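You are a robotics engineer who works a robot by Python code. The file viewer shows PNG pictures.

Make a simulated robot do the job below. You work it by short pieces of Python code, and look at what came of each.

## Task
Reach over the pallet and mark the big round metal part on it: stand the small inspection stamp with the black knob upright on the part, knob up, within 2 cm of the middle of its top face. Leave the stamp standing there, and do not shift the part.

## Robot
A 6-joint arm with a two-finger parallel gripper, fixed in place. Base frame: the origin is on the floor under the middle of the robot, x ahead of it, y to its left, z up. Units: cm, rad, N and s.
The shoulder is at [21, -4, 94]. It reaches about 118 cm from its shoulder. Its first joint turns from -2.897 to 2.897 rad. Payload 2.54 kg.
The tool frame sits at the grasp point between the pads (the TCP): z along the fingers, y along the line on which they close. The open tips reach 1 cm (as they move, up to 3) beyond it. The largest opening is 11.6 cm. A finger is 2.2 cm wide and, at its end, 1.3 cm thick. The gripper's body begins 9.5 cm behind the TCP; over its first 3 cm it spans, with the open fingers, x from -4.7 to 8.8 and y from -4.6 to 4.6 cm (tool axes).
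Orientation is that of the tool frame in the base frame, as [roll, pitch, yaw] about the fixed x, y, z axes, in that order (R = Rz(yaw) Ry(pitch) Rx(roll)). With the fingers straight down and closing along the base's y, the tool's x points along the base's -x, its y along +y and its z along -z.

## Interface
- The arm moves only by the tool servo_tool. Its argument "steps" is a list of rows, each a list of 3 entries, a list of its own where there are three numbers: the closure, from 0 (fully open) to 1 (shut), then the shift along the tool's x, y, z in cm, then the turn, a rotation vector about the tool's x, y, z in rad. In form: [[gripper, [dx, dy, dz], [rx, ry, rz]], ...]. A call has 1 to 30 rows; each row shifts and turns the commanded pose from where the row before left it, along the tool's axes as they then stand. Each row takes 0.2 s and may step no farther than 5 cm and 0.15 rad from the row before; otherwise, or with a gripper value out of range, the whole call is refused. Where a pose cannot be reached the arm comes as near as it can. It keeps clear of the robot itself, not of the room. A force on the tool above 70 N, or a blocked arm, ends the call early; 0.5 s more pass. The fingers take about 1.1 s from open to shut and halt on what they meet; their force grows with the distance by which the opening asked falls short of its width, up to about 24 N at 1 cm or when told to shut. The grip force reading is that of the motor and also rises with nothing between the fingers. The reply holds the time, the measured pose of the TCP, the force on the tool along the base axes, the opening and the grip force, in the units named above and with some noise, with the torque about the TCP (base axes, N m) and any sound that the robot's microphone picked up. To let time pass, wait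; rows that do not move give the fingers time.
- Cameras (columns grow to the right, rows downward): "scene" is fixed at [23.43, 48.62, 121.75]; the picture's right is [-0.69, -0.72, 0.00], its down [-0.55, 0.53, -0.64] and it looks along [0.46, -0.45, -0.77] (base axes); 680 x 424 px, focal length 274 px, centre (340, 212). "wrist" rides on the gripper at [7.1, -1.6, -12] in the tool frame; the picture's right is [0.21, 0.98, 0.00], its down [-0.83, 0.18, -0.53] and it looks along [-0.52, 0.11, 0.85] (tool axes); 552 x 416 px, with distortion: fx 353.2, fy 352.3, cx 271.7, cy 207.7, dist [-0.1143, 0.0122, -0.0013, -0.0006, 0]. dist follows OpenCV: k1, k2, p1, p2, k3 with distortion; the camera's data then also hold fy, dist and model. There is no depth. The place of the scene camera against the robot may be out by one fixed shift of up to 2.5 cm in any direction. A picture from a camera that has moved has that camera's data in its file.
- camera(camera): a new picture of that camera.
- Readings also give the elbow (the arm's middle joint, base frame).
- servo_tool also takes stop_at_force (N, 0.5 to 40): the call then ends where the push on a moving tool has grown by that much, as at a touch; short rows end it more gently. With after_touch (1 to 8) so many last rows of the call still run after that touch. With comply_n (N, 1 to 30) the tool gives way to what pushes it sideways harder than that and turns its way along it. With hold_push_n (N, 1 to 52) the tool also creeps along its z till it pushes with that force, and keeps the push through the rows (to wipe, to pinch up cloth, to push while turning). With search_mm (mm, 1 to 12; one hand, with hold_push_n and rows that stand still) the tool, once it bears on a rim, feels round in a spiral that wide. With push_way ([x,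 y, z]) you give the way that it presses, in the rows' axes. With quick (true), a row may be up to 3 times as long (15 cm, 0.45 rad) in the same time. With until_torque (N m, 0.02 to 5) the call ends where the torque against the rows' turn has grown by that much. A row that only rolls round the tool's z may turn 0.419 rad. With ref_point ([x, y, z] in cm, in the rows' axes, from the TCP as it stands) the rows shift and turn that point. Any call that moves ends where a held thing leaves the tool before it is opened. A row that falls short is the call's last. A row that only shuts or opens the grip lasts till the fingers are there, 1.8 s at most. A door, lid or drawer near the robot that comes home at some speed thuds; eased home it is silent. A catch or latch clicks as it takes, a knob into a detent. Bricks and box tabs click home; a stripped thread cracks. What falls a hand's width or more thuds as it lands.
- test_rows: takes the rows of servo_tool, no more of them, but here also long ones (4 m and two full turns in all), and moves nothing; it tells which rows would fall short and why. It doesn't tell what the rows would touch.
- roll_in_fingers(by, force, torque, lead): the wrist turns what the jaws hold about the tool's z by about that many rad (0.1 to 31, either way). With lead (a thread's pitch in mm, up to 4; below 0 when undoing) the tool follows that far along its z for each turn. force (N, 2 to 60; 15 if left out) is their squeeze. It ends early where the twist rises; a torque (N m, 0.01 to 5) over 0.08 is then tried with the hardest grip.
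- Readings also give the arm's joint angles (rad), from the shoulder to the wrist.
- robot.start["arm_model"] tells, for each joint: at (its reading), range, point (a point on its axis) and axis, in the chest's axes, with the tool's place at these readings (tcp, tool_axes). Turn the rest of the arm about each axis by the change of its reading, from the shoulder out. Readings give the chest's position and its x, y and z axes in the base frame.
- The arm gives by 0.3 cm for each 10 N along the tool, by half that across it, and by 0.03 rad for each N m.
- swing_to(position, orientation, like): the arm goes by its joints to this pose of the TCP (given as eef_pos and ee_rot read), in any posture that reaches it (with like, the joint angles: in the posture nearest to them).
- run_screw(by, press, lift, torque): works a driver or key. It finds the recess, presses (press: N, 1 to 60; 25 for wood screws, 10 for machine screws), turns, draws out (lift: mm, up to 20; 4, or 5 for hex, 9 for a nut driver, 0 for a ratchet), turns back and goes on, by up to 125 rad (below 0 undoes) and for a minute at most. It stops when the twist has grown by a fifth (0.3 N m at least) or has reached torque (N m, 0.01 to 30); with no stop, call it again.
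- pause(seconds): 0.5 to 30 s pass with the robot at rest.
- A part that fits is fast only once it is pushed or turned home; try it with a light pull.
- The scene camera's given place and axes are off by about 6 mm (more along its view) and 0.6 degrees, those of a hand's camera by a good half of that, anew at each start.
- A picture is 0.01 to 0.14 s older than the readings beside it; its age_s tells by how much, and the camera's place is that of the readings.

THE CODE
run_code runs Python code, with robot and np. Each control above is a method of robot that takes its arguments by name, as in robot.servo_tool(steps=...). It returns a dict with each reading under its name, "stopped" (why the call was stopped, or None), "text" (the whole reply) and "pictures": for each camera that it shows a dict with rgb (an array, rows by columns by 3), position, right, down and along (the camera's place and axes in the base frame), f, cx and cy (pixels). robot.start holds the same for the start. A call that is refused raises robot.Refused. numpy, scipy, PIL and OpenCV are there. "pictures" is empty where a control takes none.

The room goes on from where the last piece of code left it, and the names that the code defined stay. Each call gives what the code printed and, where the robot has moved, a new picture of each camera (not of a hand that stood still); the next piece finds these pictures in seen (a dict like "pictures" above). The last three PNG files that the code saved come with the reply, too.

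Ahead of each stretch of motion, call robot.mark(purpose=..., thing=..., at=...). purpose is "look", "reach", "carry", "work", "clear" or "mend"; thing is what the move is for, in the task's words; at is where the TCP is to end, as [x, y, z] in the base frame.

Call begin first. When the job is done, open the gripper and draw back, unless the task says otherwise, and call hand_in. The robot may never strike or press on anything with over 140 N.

Request:
begin()

```text
The code runs in /workdir/runs/start0.
time_s: 0.0
eef_pos: [34.3, 39.49, 92.64]
ee_rot: [-3.141, 0.0, 3.142]
wrist_force: [0.1, 0.1, -0.8]
ft_torque: [0.0, -0.02, -0.03]
finger_gap: 11.61
finger_force: 0.1
joint angles: [-1.276, 0.045, 0.0, 2.14, 0.0, 1.569, 1.276]
elbow: [21.53, -1.82, 138.52]
chest position: [21.14, 0.18, 93.8]
chest axes: [[1.0, 0.0, -0.0005], [0.0, 1.0, -0.0007], [0.0005, 0.0007, 1.0]]
at 0 s; pictures: scene, wrist
```

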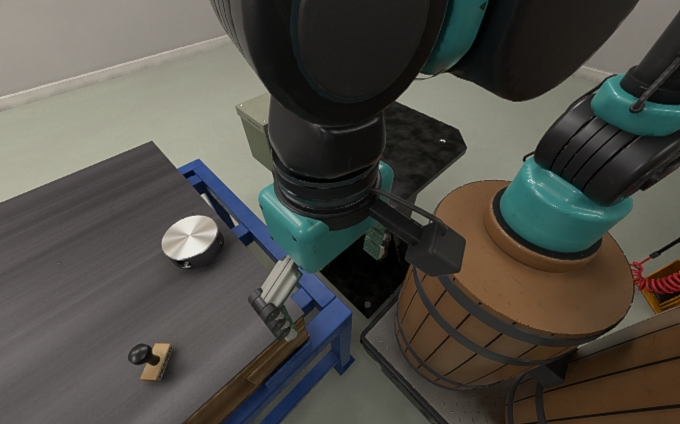

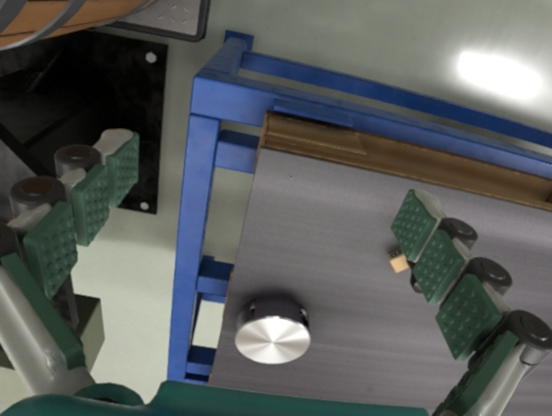

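```python
import numpy as np, cv2
from PIL import Image
s=robot.start
print({k:v for k,v in s.items() if k not in('pictures',)})
for k,p in s['pictures'].items():
    print(k,{a:b for a,b in p.items() if a!='rgb'})
def crop(p,box,sc,name):
    im=Image.fromarray(np.asarray(p['rgb']).astype(np.uint8)).crop(box)
    im.resize((im.width*sc,im.height*sc),Image.BICUBIC).save(name)
crop(s['pictures']['scene'],(100,190,260,400),5,'a.png')
crop(s['pictures']['wrist'],(210,200,460,380),4,'b.png')
```

```text
{'stopped': None, 'text': 'time_s: 0.0\neef_pos: [34.3, 39.49, 92.64]\nee_rot: [-3.141, 0.0, 3.142]\nwrist_force: [0.1, 0.1, -0.8]\nft_torque: [0.0, -0.02, -0.03]\nfinger_gap: 11.61\nfinger_force: 0.1\njoint angles: [-1.276, 0.045, 0.0, 2.14, 0.0, 1.569, 1.276]\nelbow: [21.53, -1.82, 138.52]\nchest position: [21.14, 0.18, 93.8]\nchest axes: [[1.0, 0.0, -0.0005], [0.0, 1.0, -0.0007], [0.0005, 0.0007, 1.0]]', 'time_s': 0.0, 'eef_pos': [34.3, 39.49, 92.64], 'ee_rot': [-3.141, 0.0, 3.142], 'wrist_force': [0.1, 0.1, -0.8], 'ft_torque': [0.0, -0.02, -0.03], 'finger_gap': 11.61, 'finger_force': 0.1, 'joint angles': [-1.276, 0.045, 0.0, 2.14, 0.0, 1.569, 1.276], 'elbow': [21.53, -1.82, 138.52], 'chest position': [21.14, 0.18, 93.8], 'chest axes': [[1.0, 0.0, -0.0005], [0.0, 1.0, -0.0007], [0.0005, 0.0007, 1.0]], 'arm_model': {'at': [-1.27566, 0.0459, 0.0, 2.13908, -0.00052, 1.56992, 1.27601], 'range': [[-2.86234, 2.86234], [-0.90757, 1.46608], [0.0, 0.0], [0.48869, 2.9147], [-2.86234, 2.86234], [-2.00713, 2.00713], [-3.00197, 3.00197]], 'point': [[-0.04, -4.05, -15.92], [-0.05, -4.07, 0.08], [0.12, -3.49, 13.42], [0.52, -2.14, 44.55], [10.21, 29.71, 23.33], [13.12, 39.28, 23.34], [13.13, 39.29, 16.84]], 'axis': [[0.0005, 0.0007, -1.0], [0.0, 0.0, 0.0], [0.0, 0.0, 0.0], [0.0, 0.0, 0.0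], [0.2908, 0.9568, 0.0008], [-0.9568, 0.2908, -0.0009], [0.0013, 0.0014, -1.0]], 'slides': [False, False, False, False, False, False, False], 'tcp': [13.15, 39.31, -1.16], 'tool_axes': [[-1.0, 0.0003, -0.0013], [0.0003, 1.0, 0.0014], [0.0013, 0.0014, -1.0]]}}
scene {'position': array([ 23.43,  48.62, 121.75]), 'right': array([-0.6945, -0.7195,  0.    ]), 'down': array([-0.5506,  0.5315, -0.6437]), 'along': array([ 0.4632, -0.447 , -0.7653]), 'f': 273.6, 'cx': 340.0, 'cy': 212.0, 'age_s': 0.083}
wrist {'position': array([ 27.21,  37.81, 104.77]), 'right': array([-0.2132,  0.977 ,  0.0011]), 'down': array([0.8266, 0.1798, 0.5331]), 'along': array([ 0.5207,  0.1145, -0.846 ]), 'f': 353.2, 'cx': 271.7, 'cy': 207.7, 'fy': 352.3, 'dist': array([-0.1143,  0.0122, -0.0013, -0.0006,  0.    ]), 'model': 'radial', 'age_s': 0.023}
at 0 s; pictures: a.png, b.png
```

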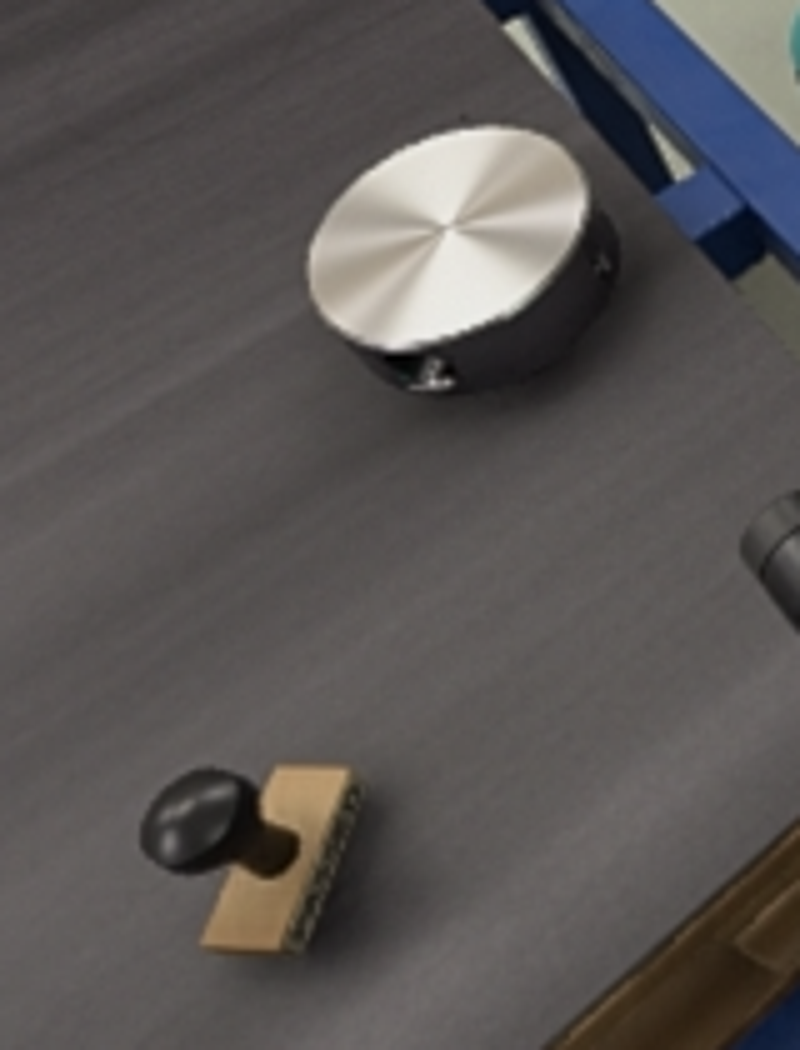

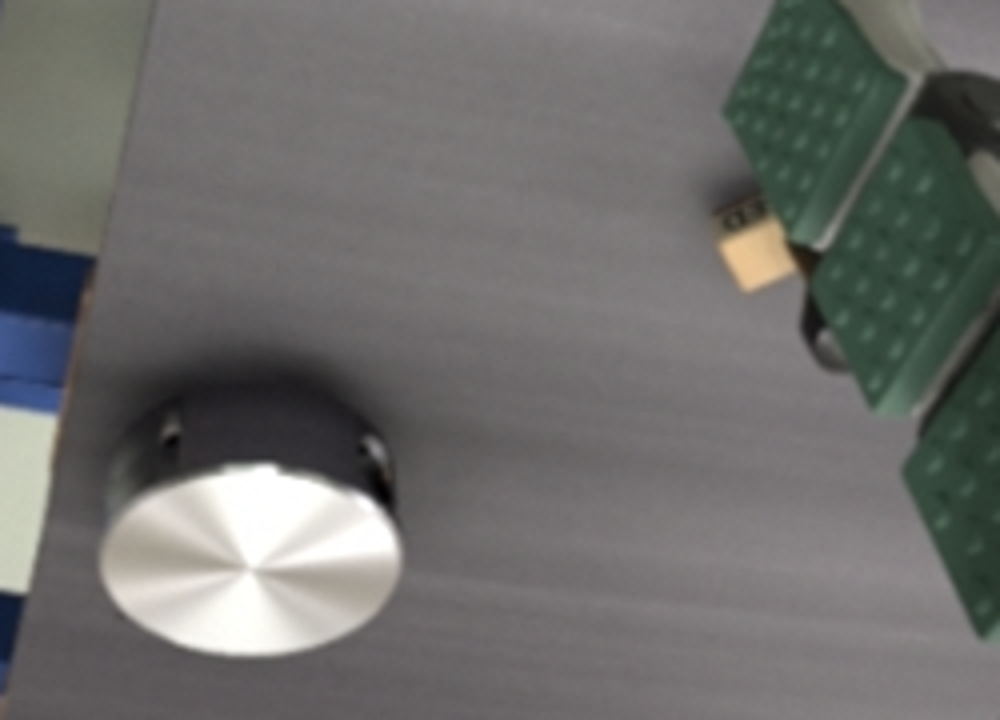

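```python
def ray(p,u,v):
    fy=p.get('fy',p['f'])
    if p.get('dist') is not None:
        K=np.array([[p['f'],0,p['cx']],[0,fy,p['cy']],[0,0,1]])
        x,y=cv2.undistortPoints(np.array([[[u,v]]],float),K,np.array(p['dist'],float))[0,0]
    else: x,y=(u-p['cx'])/p['f'],(v-p['cy'])/fy
    d=x*np.array(p['right'])+y*np.array(p['down'])+np.array(p['along'])
    return np.array(p['position'],float),d/np.linalg.norm(d)
def tri(rs):
    A=np.zeros((3,3));b=np.zeros(3)
    for o,d in rs:
        M=np.eye(3)-np.outer(d,d);A+=M;b+=M@o
    X=np.linalg.solve(A,b)
    return X.round(2),[round(float(np.linalg.norm(np.cross(X-o,d))),2) for o,d in rs]
def onz(r,z):
    o,d=r;return (o+d*(z-o[2])/d[2]).round(2)
def proj(p,X):
    q=np.array(X,float)-p['position'];x,y,z=q@p['right'],q@p['down'],q@p['along'];x/=z;y/=z
    if p.get('dist') is not None:
        k1,k2,p1,p2,k3=p['dist'];r=x*x+y*y;g=1+k1*r+k2*r*r+k3*r**3
        x,y=x*g+2*p1*x*y+p2*(r+2*x*x),y*g+p1*(r+2*y*y)+2*p2*x*y
    return np.array([p['cx']+p['f']*x,p['cy']+p.get('fy',p['f'])*y])
S0=s['pictures']['scene'];W0=s['pictures']['wrist']
sc=lambda x,y:ray(S0,100+x/5,190+y/5)
wr=lambda x,y:ray(W0,210+x/4,200+y/4)
print('part',tri([sc(447,230),wr(251,570)]))
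print('stampcorner',tri([sc(277,766),wr(748,292)]),tri([sc(352,768),wr(718,240)]))
print('pallet corner',tri([ray(S0,303,314),ray(W0,260,147)]))
for z in (58,60,62,64,66,68,70,72,74):
    print(z,'knob',onz(sc(200,820),z),'corners',[onz(sc(*c),z)[:2] for c in [(277,766),(352,768),(280,950),(203,945)]])
crop(S0,(180,220,380,424),5,'a.png')
crop(W0,(150,20,400,220),4,'b.png')
```

```text
part (array([74.76, 48.37, 68.79]), [0.04, 0.04])
stampcorner (array([57.99, 63.71, 66.39]), [0.13, 0.13]) (array([56.17, 61.81, 65.97]), [0.1, 0.1])
pallet corner (array([43.46, 40.01, 64.87]), [0.12, 0.12])
58 knob [63.16 69.19 58.  ] corners [array([63.07, 66.03]), array([60.73, 63.72]), array([55.96, 68.57]), array([58.29, 70.74])]
60 knob [61.91 68.55 60.  ] corners [array([61.82, 65.49]), array([59.56, 63.25]), array([54.94, 67.95]), array([57.19, 70.04])]
62 knob [60.66 67.9  62.  ] corners [array([60.58, 64.94]), array([58.39, 62.78]), array([53.92, 67.32]), array([56.1 , 69.35])]
64 knob [59.42 67.26 64.  ] corners [array([59.34, 64.39]), array([57.22, 62.3 ]), array([52.9 , 66.69]), array([55.01, 68.65])]
66 knob [58.17 66.61 66.  ] corners [array([58.09, 63.85]), array([56.05, 61.83]), array([51.88, 66.07]), array([53.91, 67.96])]
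68 knob [56.93 65.97 68.  ] corners [array([56.85, 63.3 ]), array([54.88, 61.35]), array([50.86, 65.44]), array([52.82, 67.27])]
70 knob [55.68 65.32 70.  ] corners [array([55.61, 62.75]), array([53.71, 60.88]), array([49.84, 64.82]), array([51.73, 66.57])]
72 knob [54.43 64.68 72.  ] corners [array([54.36, 62.21]), array([52.54, 60.41]), array([48.81, 64.19]), array([50.63, 65.88])]
74 knob [53.19 64.03 74.  ] corners [array([53.12, 61.66]), array([51.37, 59.93]), array([47.79, 63.56]), array([49.54, 65.18])]
at 0 s; pictures: a.png, b.png
```

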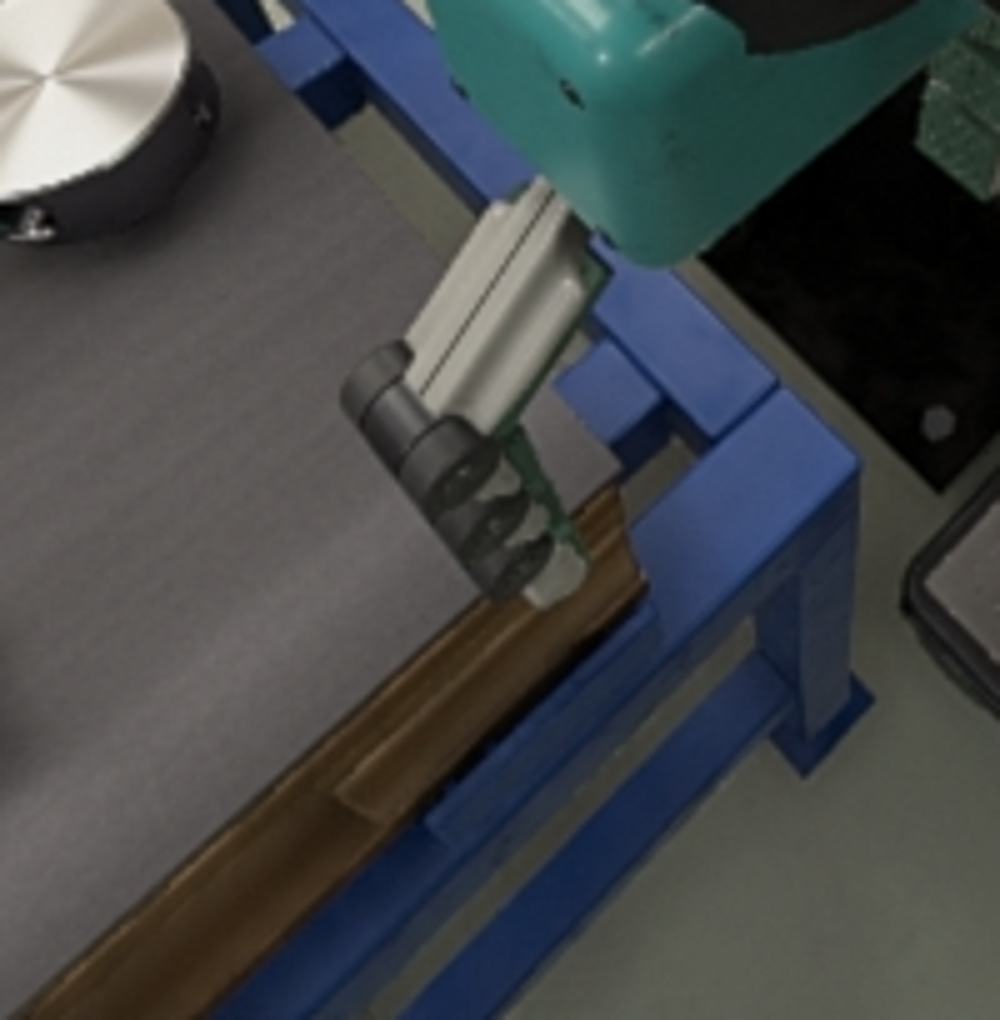

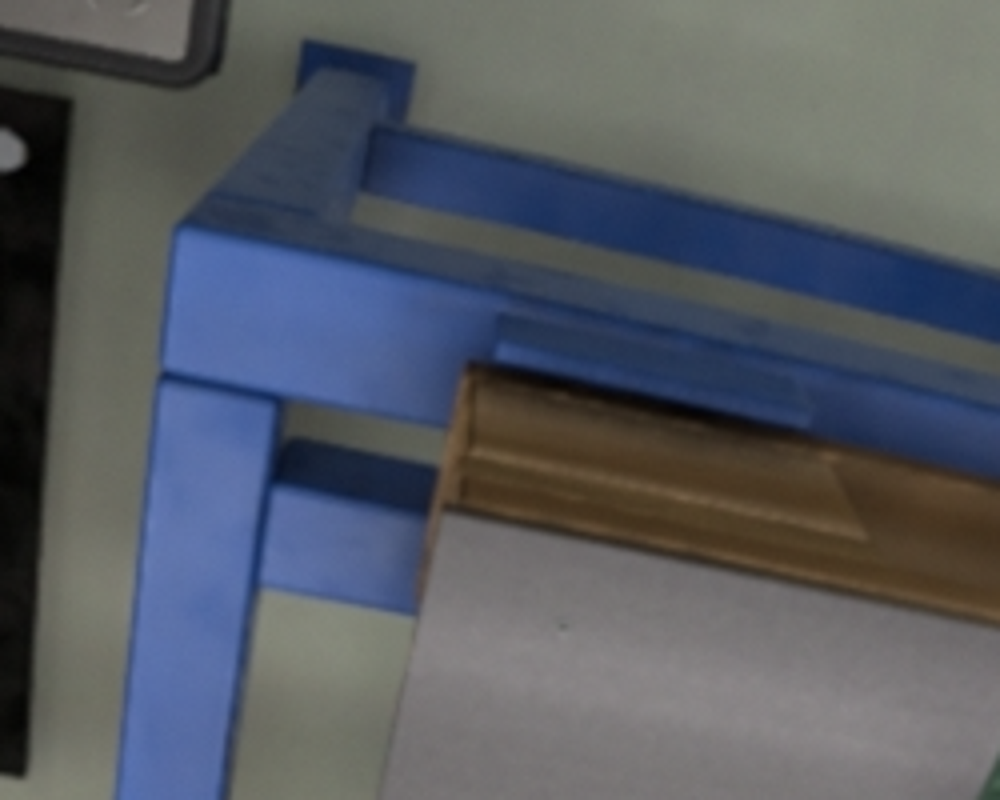

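```python
from scipy.spatial.transform import Rotation as Rot
last=s
RD=np.diag([-1.,1,-1])
def pose(r): return np.array(r['eef_pos'],float),Rot.from_euler('xyz',r['ee_rot']).as_matrix()
def rows_path(pts,gs,R=RD):
    pts=np.array(pts,float)
    return [[float(g),[float(a) for a in R.T@d],[0.,0.,0.]] for d,g in zip(np.diff(pts,axis=0),gs)]
def bez(ctrl,n):
    from math import comb
    ctrl=np.array(ctrl,float);m=len(ctrl)-1
    t=np.linspace(0,1,400)[:,None]
    P=sum(comb(m,i)*t**i*(1-t)**(m-i)*ctrl[i] for i in range(m+1))
    L=np.r_[0,np.cumsum(np.linalg.norm(np.diff(P,axis=0),axis=1))]
    u=np.linspace(0,1,n+1);u=(3*u**2-2*u**3)*L[-1]
    return np.stack([np.interp(u,L,P[:,i]) for i in range(3)],1)
p0,_=pose(last)
tgt=np.array([54.5,64.5,81.])
pts=bez([p0,[50,59,91],tgt],13)
rows=rows_path(pts,np.linspace(0,0.3,14)[1:])
print(max(np.linalg.norm(r[1]) for r in rows))
t=robot.test_rows(steps=rows+rows_path([tgt,[55,65,71],[55,65,80],[75,48.4,80],[75,48.4,75]],[.3]*4));print(t['text'])
```

```text
4.0535181916072895
every row is in reach
at 0 s; pictures: scene, wrist
```

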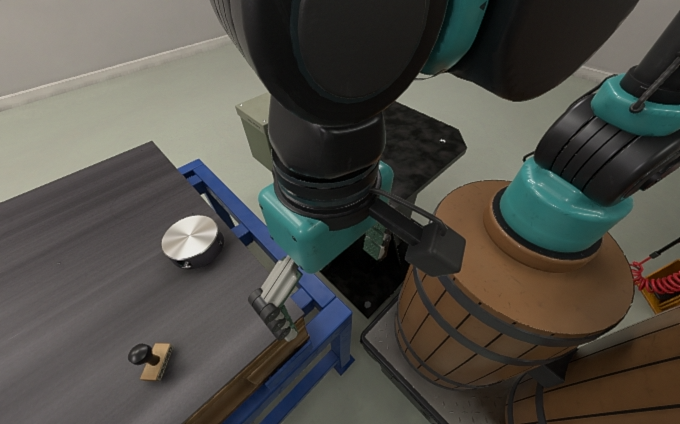

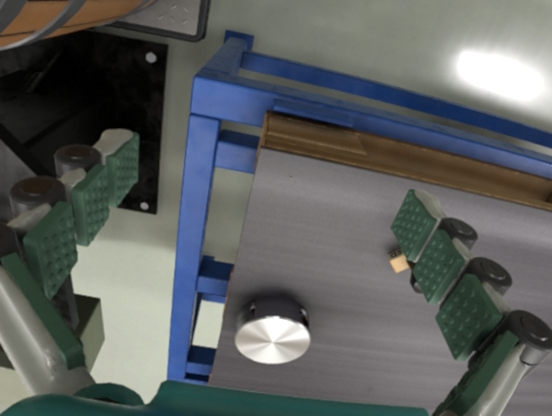

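```python
robot.mark(purpose="reach",thing="inspection stamp",at=tgt.tolist())
last=robot.servo_tool(steps=rows);print(last['text'])
```

```text
time_s: 3.6
eef_pos: [54.28, 64.49, 80.98]
ee_rot: [-3.141, 0.006, 3.141]
wrist_force: [-0.4, -0.5, 0.2]
ft_torque: [0.03, 0.03, -0.02]
finger_gap: 8.14
finger_force: 0.0
joint angles: [-1.119, 0.789, 0.0, 2.091, -0.003, 1.567, 1.119]
elbow: [34.84, 24.6, 125.45]
joints allow a turn about the tool's z of: [1.745, -4.014]
chest position: [21.04, 0.23, 93.95]
chest axes: [[1.0, 0.0, -0.0007], [0.0, 1.0, -0.0018], [0.0007, 0.0018, 1.0]]
at 4 s; pictures: scene, wrist
```

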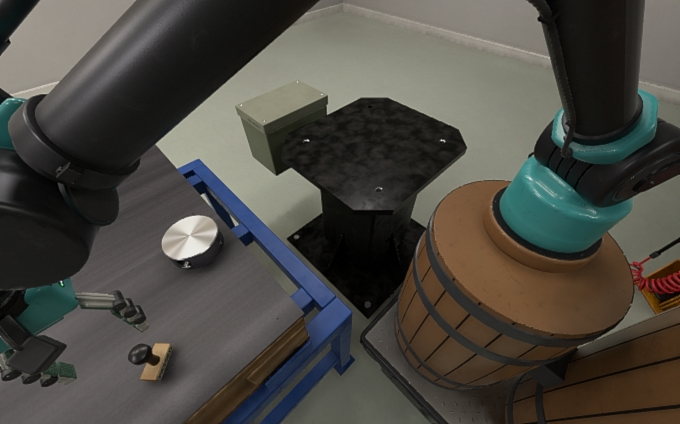

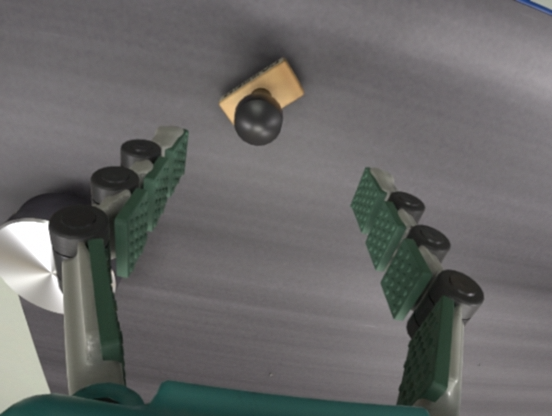

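```python
W1=seen['wrist'];S1=seen['scene']
print({a:b for a,b in W1.items() if a!='rgb'})
crop(W1,(205,45,325,155),8,'a.png')
crop(W1,(0,190,130,330),6,'b.png')
crop(S1,(115,330,185,395),12,'c.png')
```

```text
{'position': array([47.24, 62.92, 92.98]), 'right': array([-2.145e-01,  9.768e-01, -9.000e-04]), 'down': array([0.8242, 0.1815, 0.5364]), 'along': array([ 0.5241,  0.1143, -0.8439]), 'f': 353.2, 'cx': 271.7, 'cy': 207.7, 'fy': 352.3, 'dist': array([-0.1143,  0.0122, -0.0013, -0.0006,  0.    ]), 'model': 'radial', 'age_s': 0.017}
at 4 s; pictures: a.png, b.png, c.png
```

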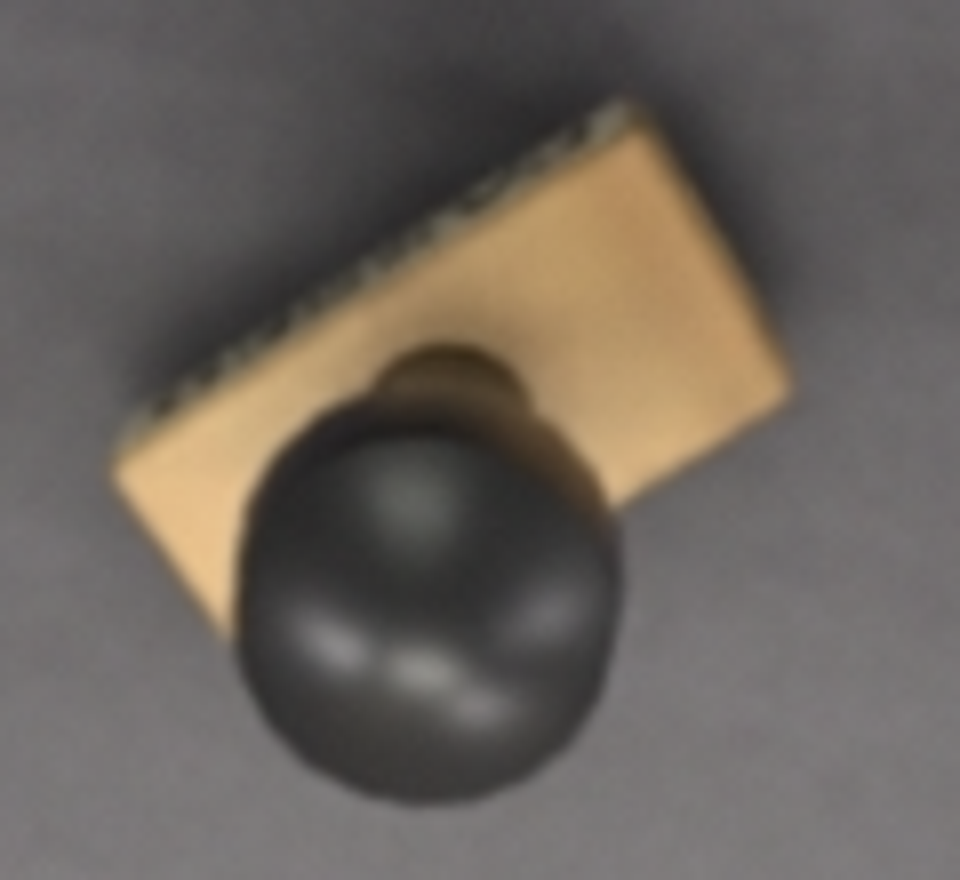

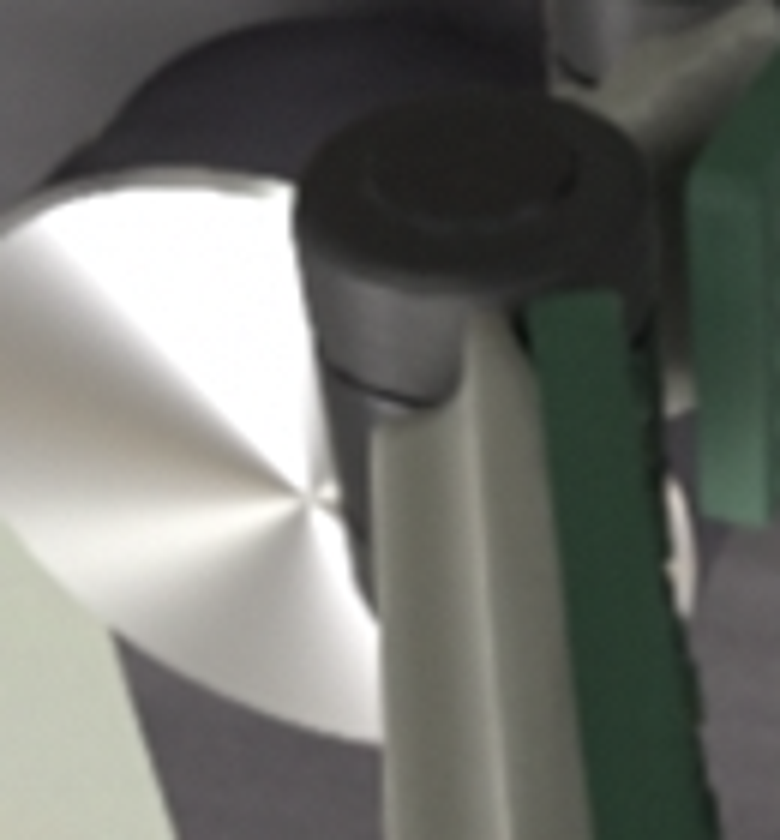

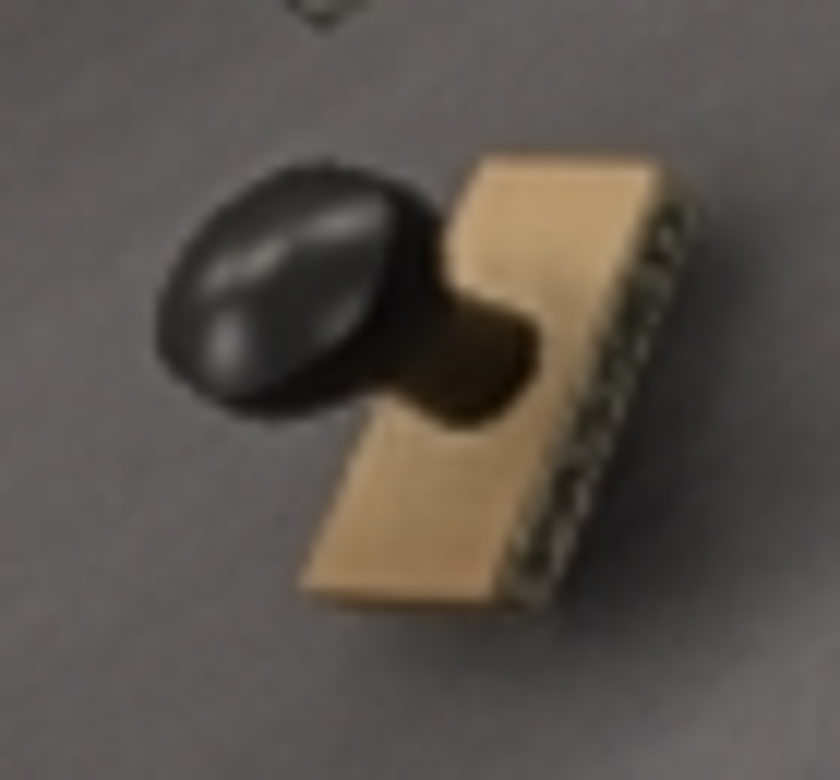

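```python
w1=lambda x,y:ray(W1,205+x/8-.5,45+y/8-.5)
s1=lambda x,y:ray(S1,115+x/12,330+y/12)
wr=lambda x,y:ray(W0,210+x/4-.5,200+y/4-.5)
pw1=ray(W1,308/6-.5,190+498/6-.5)
print('part ww',tri([wr(251,570),pw1]),'all',tri([wr(251,570),pw1,sc(447,230)]))
print('cornerA ww',tri([wr(718,240),w1(108,470)]),'ws',tri([s1(662,160),w1(108,470)]))
print('cornerB ws',tri([s1(495,600),w1(645,120)]),'C',tri([s1(300,590),w1(797,390)]))
print('knob',tri([s1(295,290),w1(430,602)]))
for z in(65,65.5,66,66.5):
    A,B,C=[onz(w1(*c),z) for c in[(108,470),(645,120),(797,390)]];print(z,A,B,C,(A+C)/2)
for z in(69.5,70,70.5,71,71.5,72):
    print(z,onz(w1(430,602),z),np.linalg.norm(onz(w1(235,602),z)-onz(w1(625,602),z)))
```

```text
part ww (array([72.49, 47.82, 70.38]), [0.0, 0.0]) all (array([72.63, 48.01, 70.51]), [0.26, 0.26, 0.5])
cornerA ww (array([55.03, 60.66, 67.61]), [0.04, 0.04]) ws (array([54.36, 60.93, 69.33]), [0.21, 0.21])
cornerB ws (array([50.71, 64.91, 68.64]), [0.37, 0.37]) C (array([52.5 , 66.66, 69.06]), [0.39, 0.39])
knob (array([53.14, 63.72, 74.52]), [0.31, 0.31])
65 [55.87 60.4  65.  ] [51.47 64.86 65.  ] [53.63 66.91 65.  ] [54.75  63.655 65.   ]
65.5 [55.72 60.45 65.5 ] [51.39 64.82 65.5 ] [53.52 66.84 65.5 ] [54.62  63.645 65.5  ]
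66 [55.56 60.49 66.  ] [51.32 64.79 66.  ] [53.4  66.77 66.  ] [54.48 63.63 66.  ]
66.5 [55.41 60.54 66.5 ] [51.24 64.76 66.5 ] [53.29 66.7  66.5 ] [54.35 63.62 66.5 ]
69.5 [55.04 63.67 69.5 ] 3.3364202373202314
70 [54.88 63.65 70.  ] 3.263770825287827
70.5 [54.71 63.64 70.5 ] 3.193242865802729
71 [54.55 63.62 71.  ] 3.1227231705676424
71.5 [54.38 63.61 71.5 ] 3.0598365969443493
72 [54.21 63.59 72.  ] 2.9893143026453357
at 4 s; pictures: none, as the robot has not moved
```

```python
from scipy.optimize import least_squares
def mod(p,dt,dr,R=np.eye(3)):
    q=dict(p);M=Rot.from_rotvec(R@dr).as_matrix();q['position']=p['position']+R@dt
    for k in('right','down','along'):q[k]=M@p[k]
    return q
a1=lambda x,y:(205+x/8-.5,45+y/8-.5);b1=lambda x,y:(115+x/12,330+y/12);a0=lambda x,y:(210+x/4-.5,200+y/4-.5)
def res(x):
    Sx=mod(S0,x[0:3],x[3:6]);Wa=mod(W0,x[6:9],x[9:12],RD);Wb=mod(W1,x[6:9],x[9:12],RD)
    P=x[12:15];c=x[15:18];th,L,Wd,zk=x[18:22];Q=x[22:25]
    u=np.array([np.cos(th),np.sin(th),0]);v=np.array([np.sin(th),-np.cos(th),0])
    A=c-u*L/2-v*Wd/2;B=c+u*L/2-v*Wd/2;C=c+u*L/2+v*Wd/2;D=c-u*L/2+v*Wd/2;K=np.r_[c[:2],zk]
    ob=[(Sx,P,(189.4,236)),(Wa,P,a0(251,570)),(Wb,P,(50.8,272.5)),(Sx,A,b1(662,160)),(Sx,B,b1(495,600)),(Sx,C,b1(300,590)),(Sx,D,b1(480,155)),
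        (Wb,A,a1(108,470)),(Wb,B,a1(645,120)),(Wb,C,a1(797,390)),(Wa,A,a0(718,240)),(Wa,D,a0(748,292)),(Sx,K,b1(295,290)),(Wb,K,a1(430,602)),
        (Sx,Q,(304.2,314.6)),(Wa,Q,(260.3,146.8))]
    return np.r_[np.concatenate([(proj(p,X)-uv)/0.6 for p,X,uv in ob]),x[0:3]/1.5,x[3:6]/.008,x[6:9]/.3,x[9:12]/.005]
f=least_squares(res,np.r_[np.zeros(12),72.5,47.8,70.4,54,63.6,67.6,2.33,5.6,2.7,72.5,43,40,66])
sd=np.sqrt(np.diag(np.linalg.inv(f.jac.T@f.jac)))
print(f.cost);print(f.x.round(3));print(sd.round(3))
def tool_pt(p,r,uv,y):
    t,R=pose(r);o,d=ray(p,*uv);o=R.T@(o-t);d=R.T@d;return (o+d*(y-o[1])/d[1]).round(2)
for uv in[(411,189),(391,227),(412,261),(438,220)]:print('open',tool_pt(W0,s,uv,5.8))
for uv in[(366,167),(351,204),(364,233),(385,196),(378,270),(393,318)]:print('8.1',tool_pt(W1,last,uv,4.07))
for uv in[(188,129),(186,168)]:print('8.1 L',tool_pt(W1,last,uv,-4.07))
```

```text
3.8088786369102117
[ 9.2800e-01 -6.2000e-01 -1.0440e+00  1.0000e-03  6.0000e-03  0.0000e+00
  3.7000e-02  2.5000e-02 -4.2000e-02  2.0000e-03 -1.0000e-03  1.0000e-03
  7.2502e+01  4.7757e+01  7.0430e+01  5.3999e+01  6.3563e+01  6.7718e+01
  2.3500e+00  5.6280e+00  2.7180e+00  7.2614e+01  4.2695e+01  3.9847e+01
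  6.6884e+01]
[0.461 0.558 0.545 0.007 0.007 0.005 0.295 0.295 0.295 0.004 0.004 0.003
 0.339 0.339 0.353 0.307 0.305 0.369 0.008 0.061 0.052 0.359 0.561 0.337
 1.143]
open [1.22 5.8  1.01]
open [-0.95  5.8   1.15]
open [-0.71  5.8  -1.55]
open [ 1.45  5.8  -1.73]
8.1 [1.2  4.07 2.33]
8.1 [-0.85  4.07  2.39]
8.1 [-0.68  4.07 -0.21]
8.1 [ 1.38  4.07 -0.58]
8.1 [-0.66  4.07 -2.53]
8.1 [-0.77  4.07 -4.68]
8.1 L [ 1.   -4.07  3.01]
8.1 L [-1.27 -4.07  3.61]
at 4 s; pictures: none, as the robot has not moved
```

```python
p0,R0=pose(last);g=np.array([54.0,63.5,73.3])
robot.mark(purpose="reach",thing="inspection stamp",at=g.tolist())
last=robot.servo_tool(steps=rows_path(bez([p0,[54.0,63.5,78],g],6),np.linspace(.3,.52,7)[1:]));print(last['text'])
```

```text
time_s: 5.2
eef_pos: [54.19, 63.29, 73.36]
ee_rot: [-3.141, 0.004, 3.141]
wrist_force: [0.2, -0.1, -0.7]
ft_torque: [-0.01, -0.04, -0.01]
finger_gap: 5.53
finger_force: 0.1
joint angles: [-1.114, 0.871, 0.0, 2.244, -0.003, 1.567, 1.114]
elbow: [35.92, 26.43, 122.73]
joints allow a turn about the tool's z of: [1.745, -4.014]
chest position: [21.04, 0.23, 93.94]
chest axes: [[1.0, 0.0, -0.0007], [0.0, 1.0, -0.0019], [0.0007, 0.0019, 1.0]]
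at 5 s; pictures: scene, wrist
```

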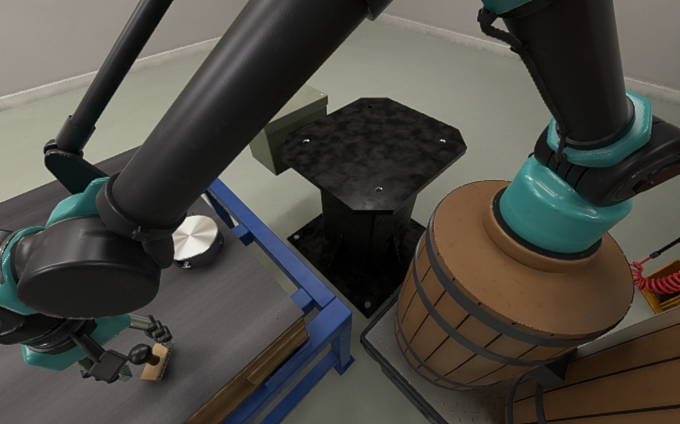

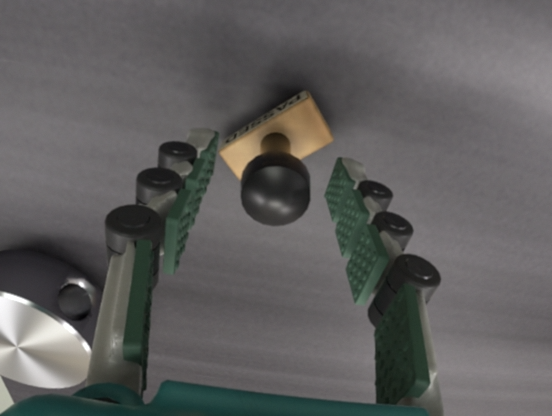

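```python
W2=seen['wrist'];r2=last
crop(W2,(200,80,360,240),6,'a.png')
K,e=tri([ray(W2,275.5,188.3),w1(430,602)]);print(K,e)
t,R=pose(last);print('tool',R.T@(K-t))
print('C',tri([ray(W2,333.5,139),w1(797,390)]),'A',tri([ray(W2,218.5,152.5),w1(108,470)]))
print('part',tri([ray(W2,16.5,346),pw1,wr(251,570)]))
for uv in[(338,157),(325,191)]:print('R',tool_pt(W2,last,uv,2.77))
for uv in[(218,131),(214,168)]:print('L',tool_pt(W2,last,uv,-2.77))
```

```text
[54.2  63.51 72.17] [0.09, 0.09]
tool [-0.00510955  0.22071112  1.18989936]
C (array([53.19, 66.54, 67.22]), [0.08, 0.08]) A (array([54.83, 60.64, 68.43]), [0.07, 0.07])
part (array([72.39, 47.81, 70.49]), [0.08, 0.07, 0.03])
R [1.31 2.77 2.78]
R [-0.64  2.77  2.98]
L [ 1.21 -2.77  3.16]
L [-1.18 -2.77  4.18]
at 5 s; pictures: a.png
```

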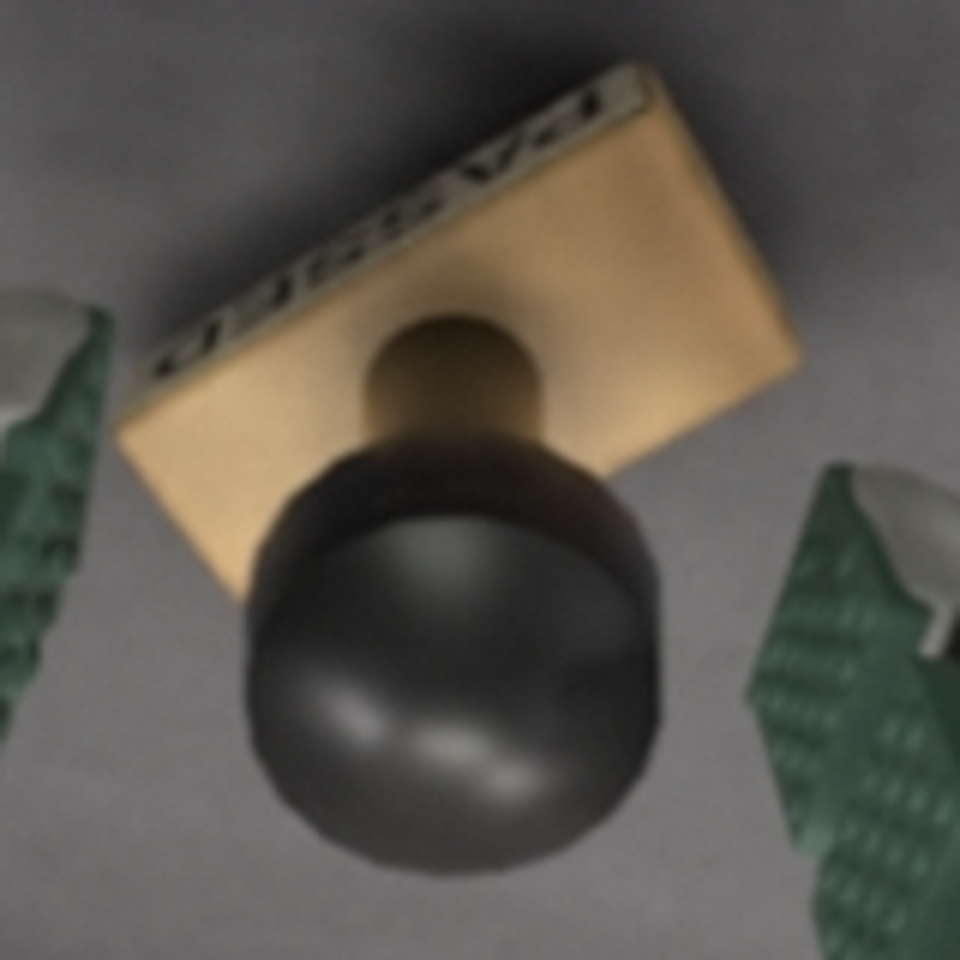

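```python
robot.mark(purpose="reach",thing="inspection stamp",at=last['eef_pos'])
G=0.85
last=robot.servo_tool(steps=[[G,[0,0,0],[0,0,0]]]);print(last['text'])
```

```text
time_s: 6.2
eef_pos: [54.17, 63.3, 73.4]
ee_rot: [-3.139, 0.004, 3.141]
wrist_force: [0.7, 0.6, -0.3]
mean force: [0.13, -0.19, 0.16]
ft_torque: [-0.03, 0.01, -0.03]
finger_gap: 2.87
finger_force: 23.7
joint angles: [-1.114, 0.871, 0.0, 2.244, -0.003, 1.569, 1.114]
elbow: [36.08, 26.51, 123.01]
joints allow a turn about the tool's z of: [1.745, -4.014]
chest position: [21.04, 0.23, 93.94]
chest axes: [[1.0, 0.0, -0.0007], [0.0, 1.0, -0.0018], [0.0007, 0.0018, 1.0]]
at 6 s; pictures: scene, wrist
```

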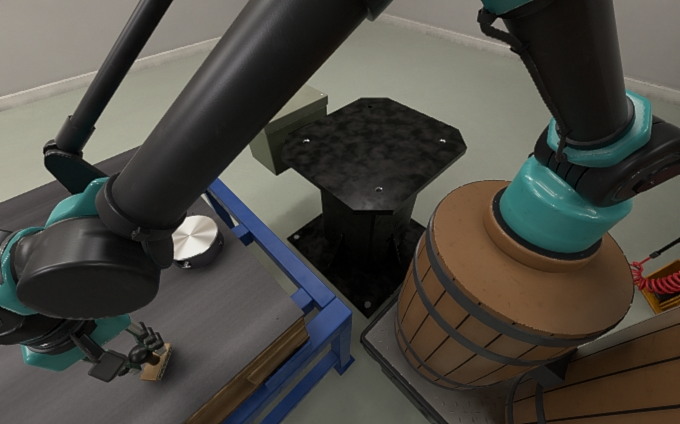

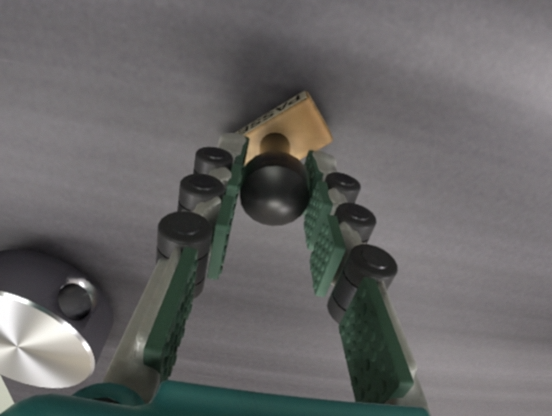

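```python
W3=seen['wrist'];r3=last
p0,_=pose(last);g=np.array([72.45,47.7,80.8])
pts=bez([p0,p0+[0,0,13],g+[-3,2.6,6],g],14);print(pts.round(1))
robot.mark(purpose="carry",thing="inspection stamp",at=g.tolist())
last=robot.servo_tool(steps=rows_path(pts,[G]*14));print(last['text'])
```

```text
[[54.2 63.3 73.4]
 [54.2 63.3 73.9]
 [54.3 63.2 75.1]
 [54.6 62.9 77. ]
 [55.5 62.2 79.2]
 [57.  60.9 81.3]
 [59.1 59.1 83. ]
 [61.4 57.1 84. ]
 [63.9 55.  84.5]
 [66.4 52.9 84.4]
 [68.5 51.1 83.9]
 [70.3 49.5 83.1]
 [71.6 48.5 82.1]
 [72.2 47.9 81.2]
 [72.4 47.7 80.8]]
time_s: 9.5
eef_pos: [72.48, 47.76, 80.75]
ee_rot: [-3.139, 0.003, -3.141]
wrist_force: [0.6, -0.2, -0.6]
ft_torque: [-0.01, 0.01, 0.03]
finger_gap: 2.81
finger_force: 22.2
joint angles: [-0.789, 0.731, 0.0, 2.15, -0.002, 1.569, 0.789]
elbow: [42.02, 17.19, 126.95]
joints allow a turn about the tool's z of: [2.094, -3.665]
chest position: [21.06, 0.18, 93.94]
chest axes: [[1.0, -0.0001, -0.0009], [0.0001, 1.0, -0.0013], [0.0009, 0.0013, 1.0]]
at 9 s; pictures: scene, wrist
```

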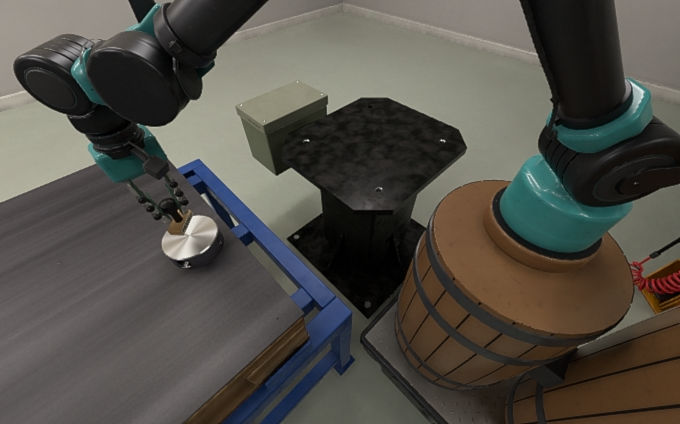

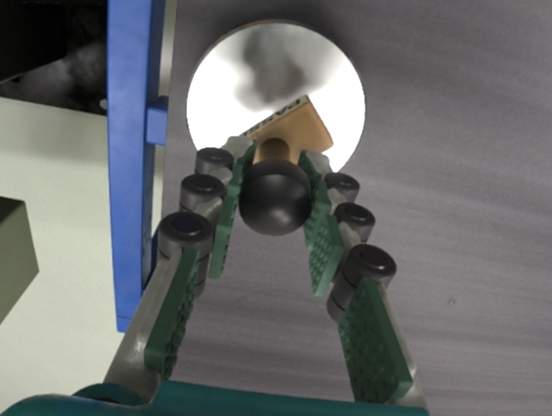

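```python
W4=seen['wrist'];S4=seen['scene'];r4=last
crop(W3,(200,80,360,240),6,'a.png');crop(W4,(200,80,360,240),6,'b.png');crop(S4,(135,180,235,275),10,'c.png')
rim=[(187,105),(365,110),(275,24),(210,52),(340,51),(194,140),(350,158)]
for z in(70,70.45,71):
    P=np.array([onz(ray(W4,*q),z)[:2] for q in rim])
    f2=least_squares(lambda x:np.linalg.norm(P-x[:2],axis=1)-x[2],[72,48,5]);print(z,f2.x.round(2),f2.fun.round(2))
```

```text
70 [72.66 47.93  5.9 ] [ 0.04  0.01 -0.    0.04 -0.05 -0.07  0.03]
70.45 [72.52 47.9   5.78] [ 0.04  0.01 -0.    0.04 -0.04 -0.07  0.03]
71 [72.33 47.85  5.64] [ 0.04  0.01 -0.01  0.03 -0.04 -0.06  0.02]
at 9 s; pictures: a.png, b.png, c.png
```

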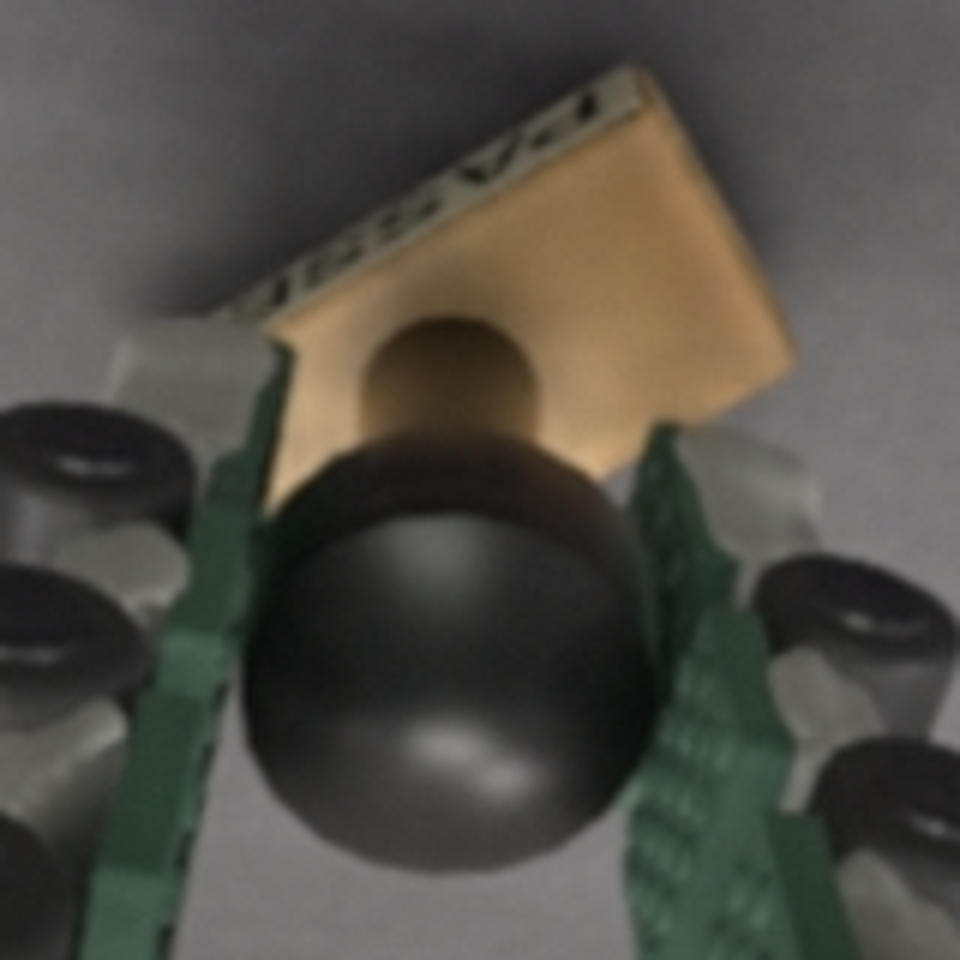

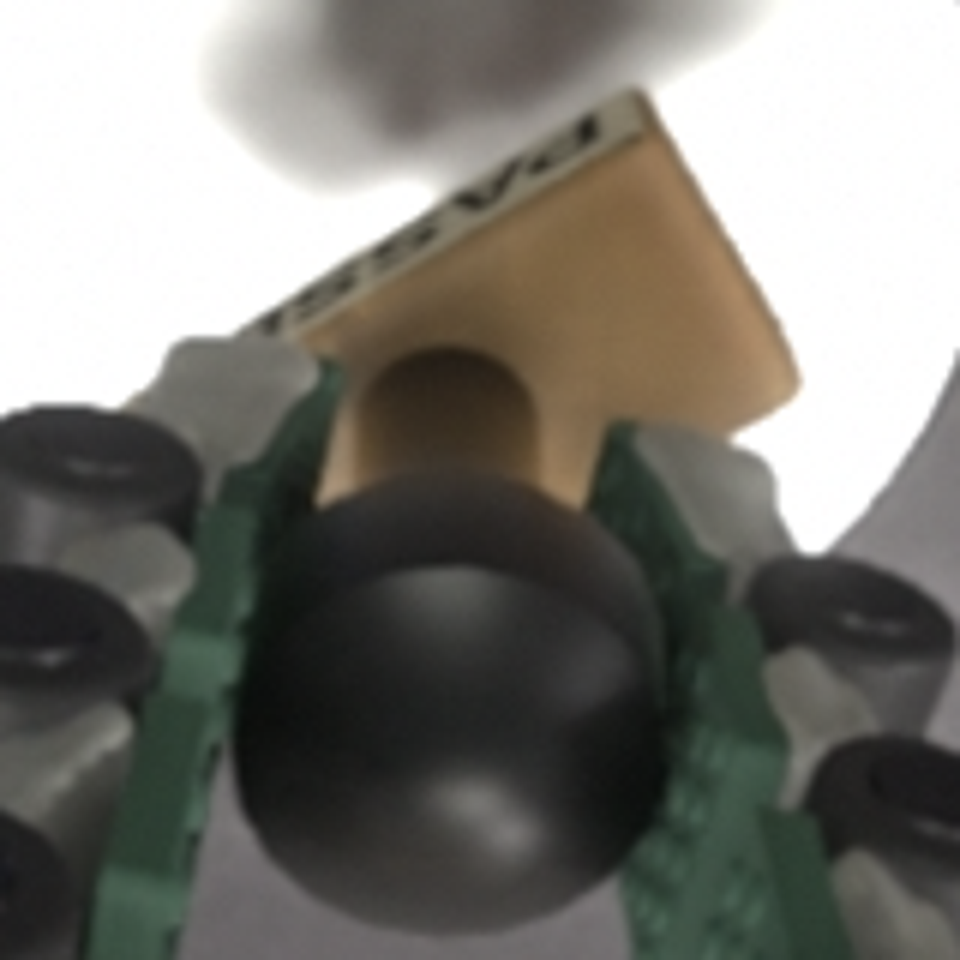

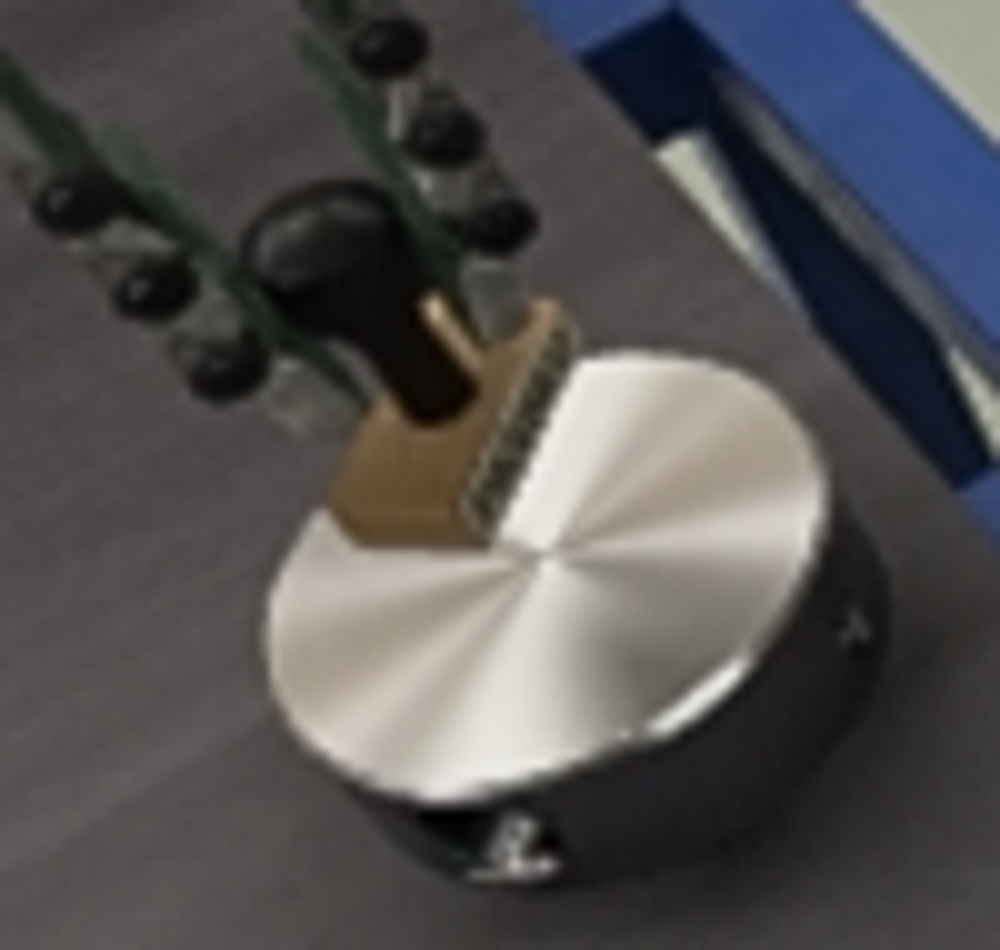

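```python
robot.mark(purpose="carry",thing="inspection stamp",at=[72.5,47.8,77.5])
dz=[.4,.5,.5,.5,.4,.3]+[.2]*10
last=robot.servo_tool(steps=[[G,[0,0,d],[0,0,0]] for d in dz],stop_at_force=2.5);print(last['text'])
```

```text
time_s: 12.7
eef_pos: [72.47, 47.83, 77.08]
ee_rot: [-3.139, 0.003, -3.141]
wrist_force: [0.4, 0.2, -0.6]
ft_torque: [0.0, -0.01, 0.02]
finger_gap: 2.81
finger_force: 22.0
joint angles: [-0.791, 0.782, 0.0, 2.217, -0.003, 1.569, 0.789]
elbow: [43.09, 18.1, 125.77]
joints allow a turn about the tool's z of: [2.094, -3.665]
chest position: [21.05, 0.19, 93.94]
chest axes: [[1.0, 0.0, -0.0009], [0.0, 1.0, -0.0013], [0.0009, 0.0013, 1.0]]
stopped in row 13: the force on the tool changed by as much as was asked; the commanded pose now lies on the row's line, as far along as the tool got
at 13 s; pictures: scene, wrist
```

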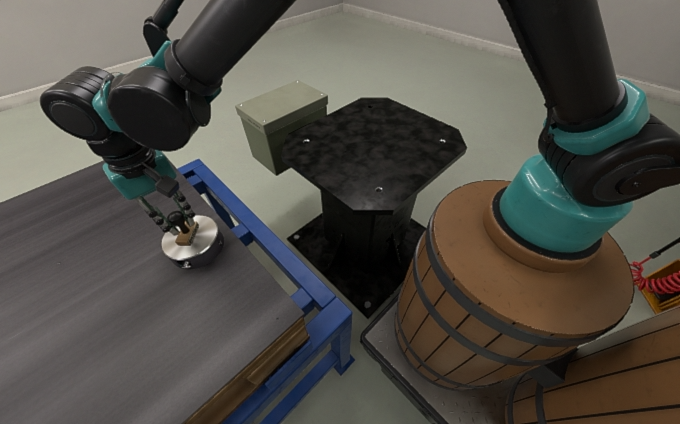

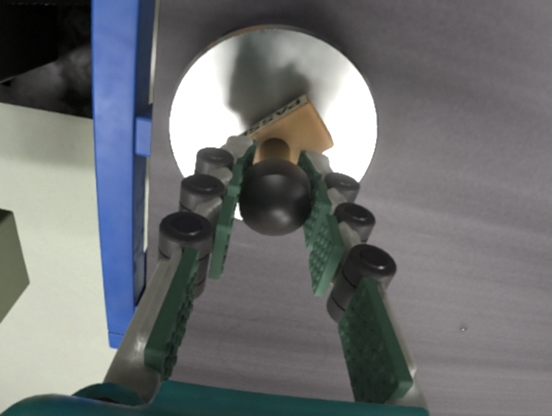

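```python
W5=seen['wrist'];S5=seen['scene'];r5=last
print('pallet speck',tri([ray(W4,451,301),ray(W5,463,328),ray(W1,271,374)]))
crop(W5,(160,15,390,245),4,'b.png');crop(S5,(135,180,235,275),10,'c.png')
r=robot.pause(seconds=0.5);print(r['text'])
```

```text
pallet speck (array([89.72, 72.13, 66.24]), [0.11, 0.16, 0.05])
time_s: 13.2
eef_pos: [72.46, 47.82, 77.08]
ee_rot: [-3.139, 0.003, -3.141]
wrist_force: [-0.7, 0.0, -0.3]
mean force: [0.21, 0.6, -0.04]
ft_torque: [-0.02, 0.0, 0.0]
finger_gap: 2.81
finger_force: 21.8
joint angles: [-0.791, 0.782, 0.0, 2.217, -0.002, 1.569, 0.789]
elbow: [43.09, 18.1, 125.77]
chest position: [21.05, 0.19, 93.94]
chest axes: [[1.0, 0.0, -0.0009], [0.0, 1.0, -0.0013], [0.0009, 0.0013, 1.0]]
at 13 s; pictures: scene, wrist, b.png, c.png
```

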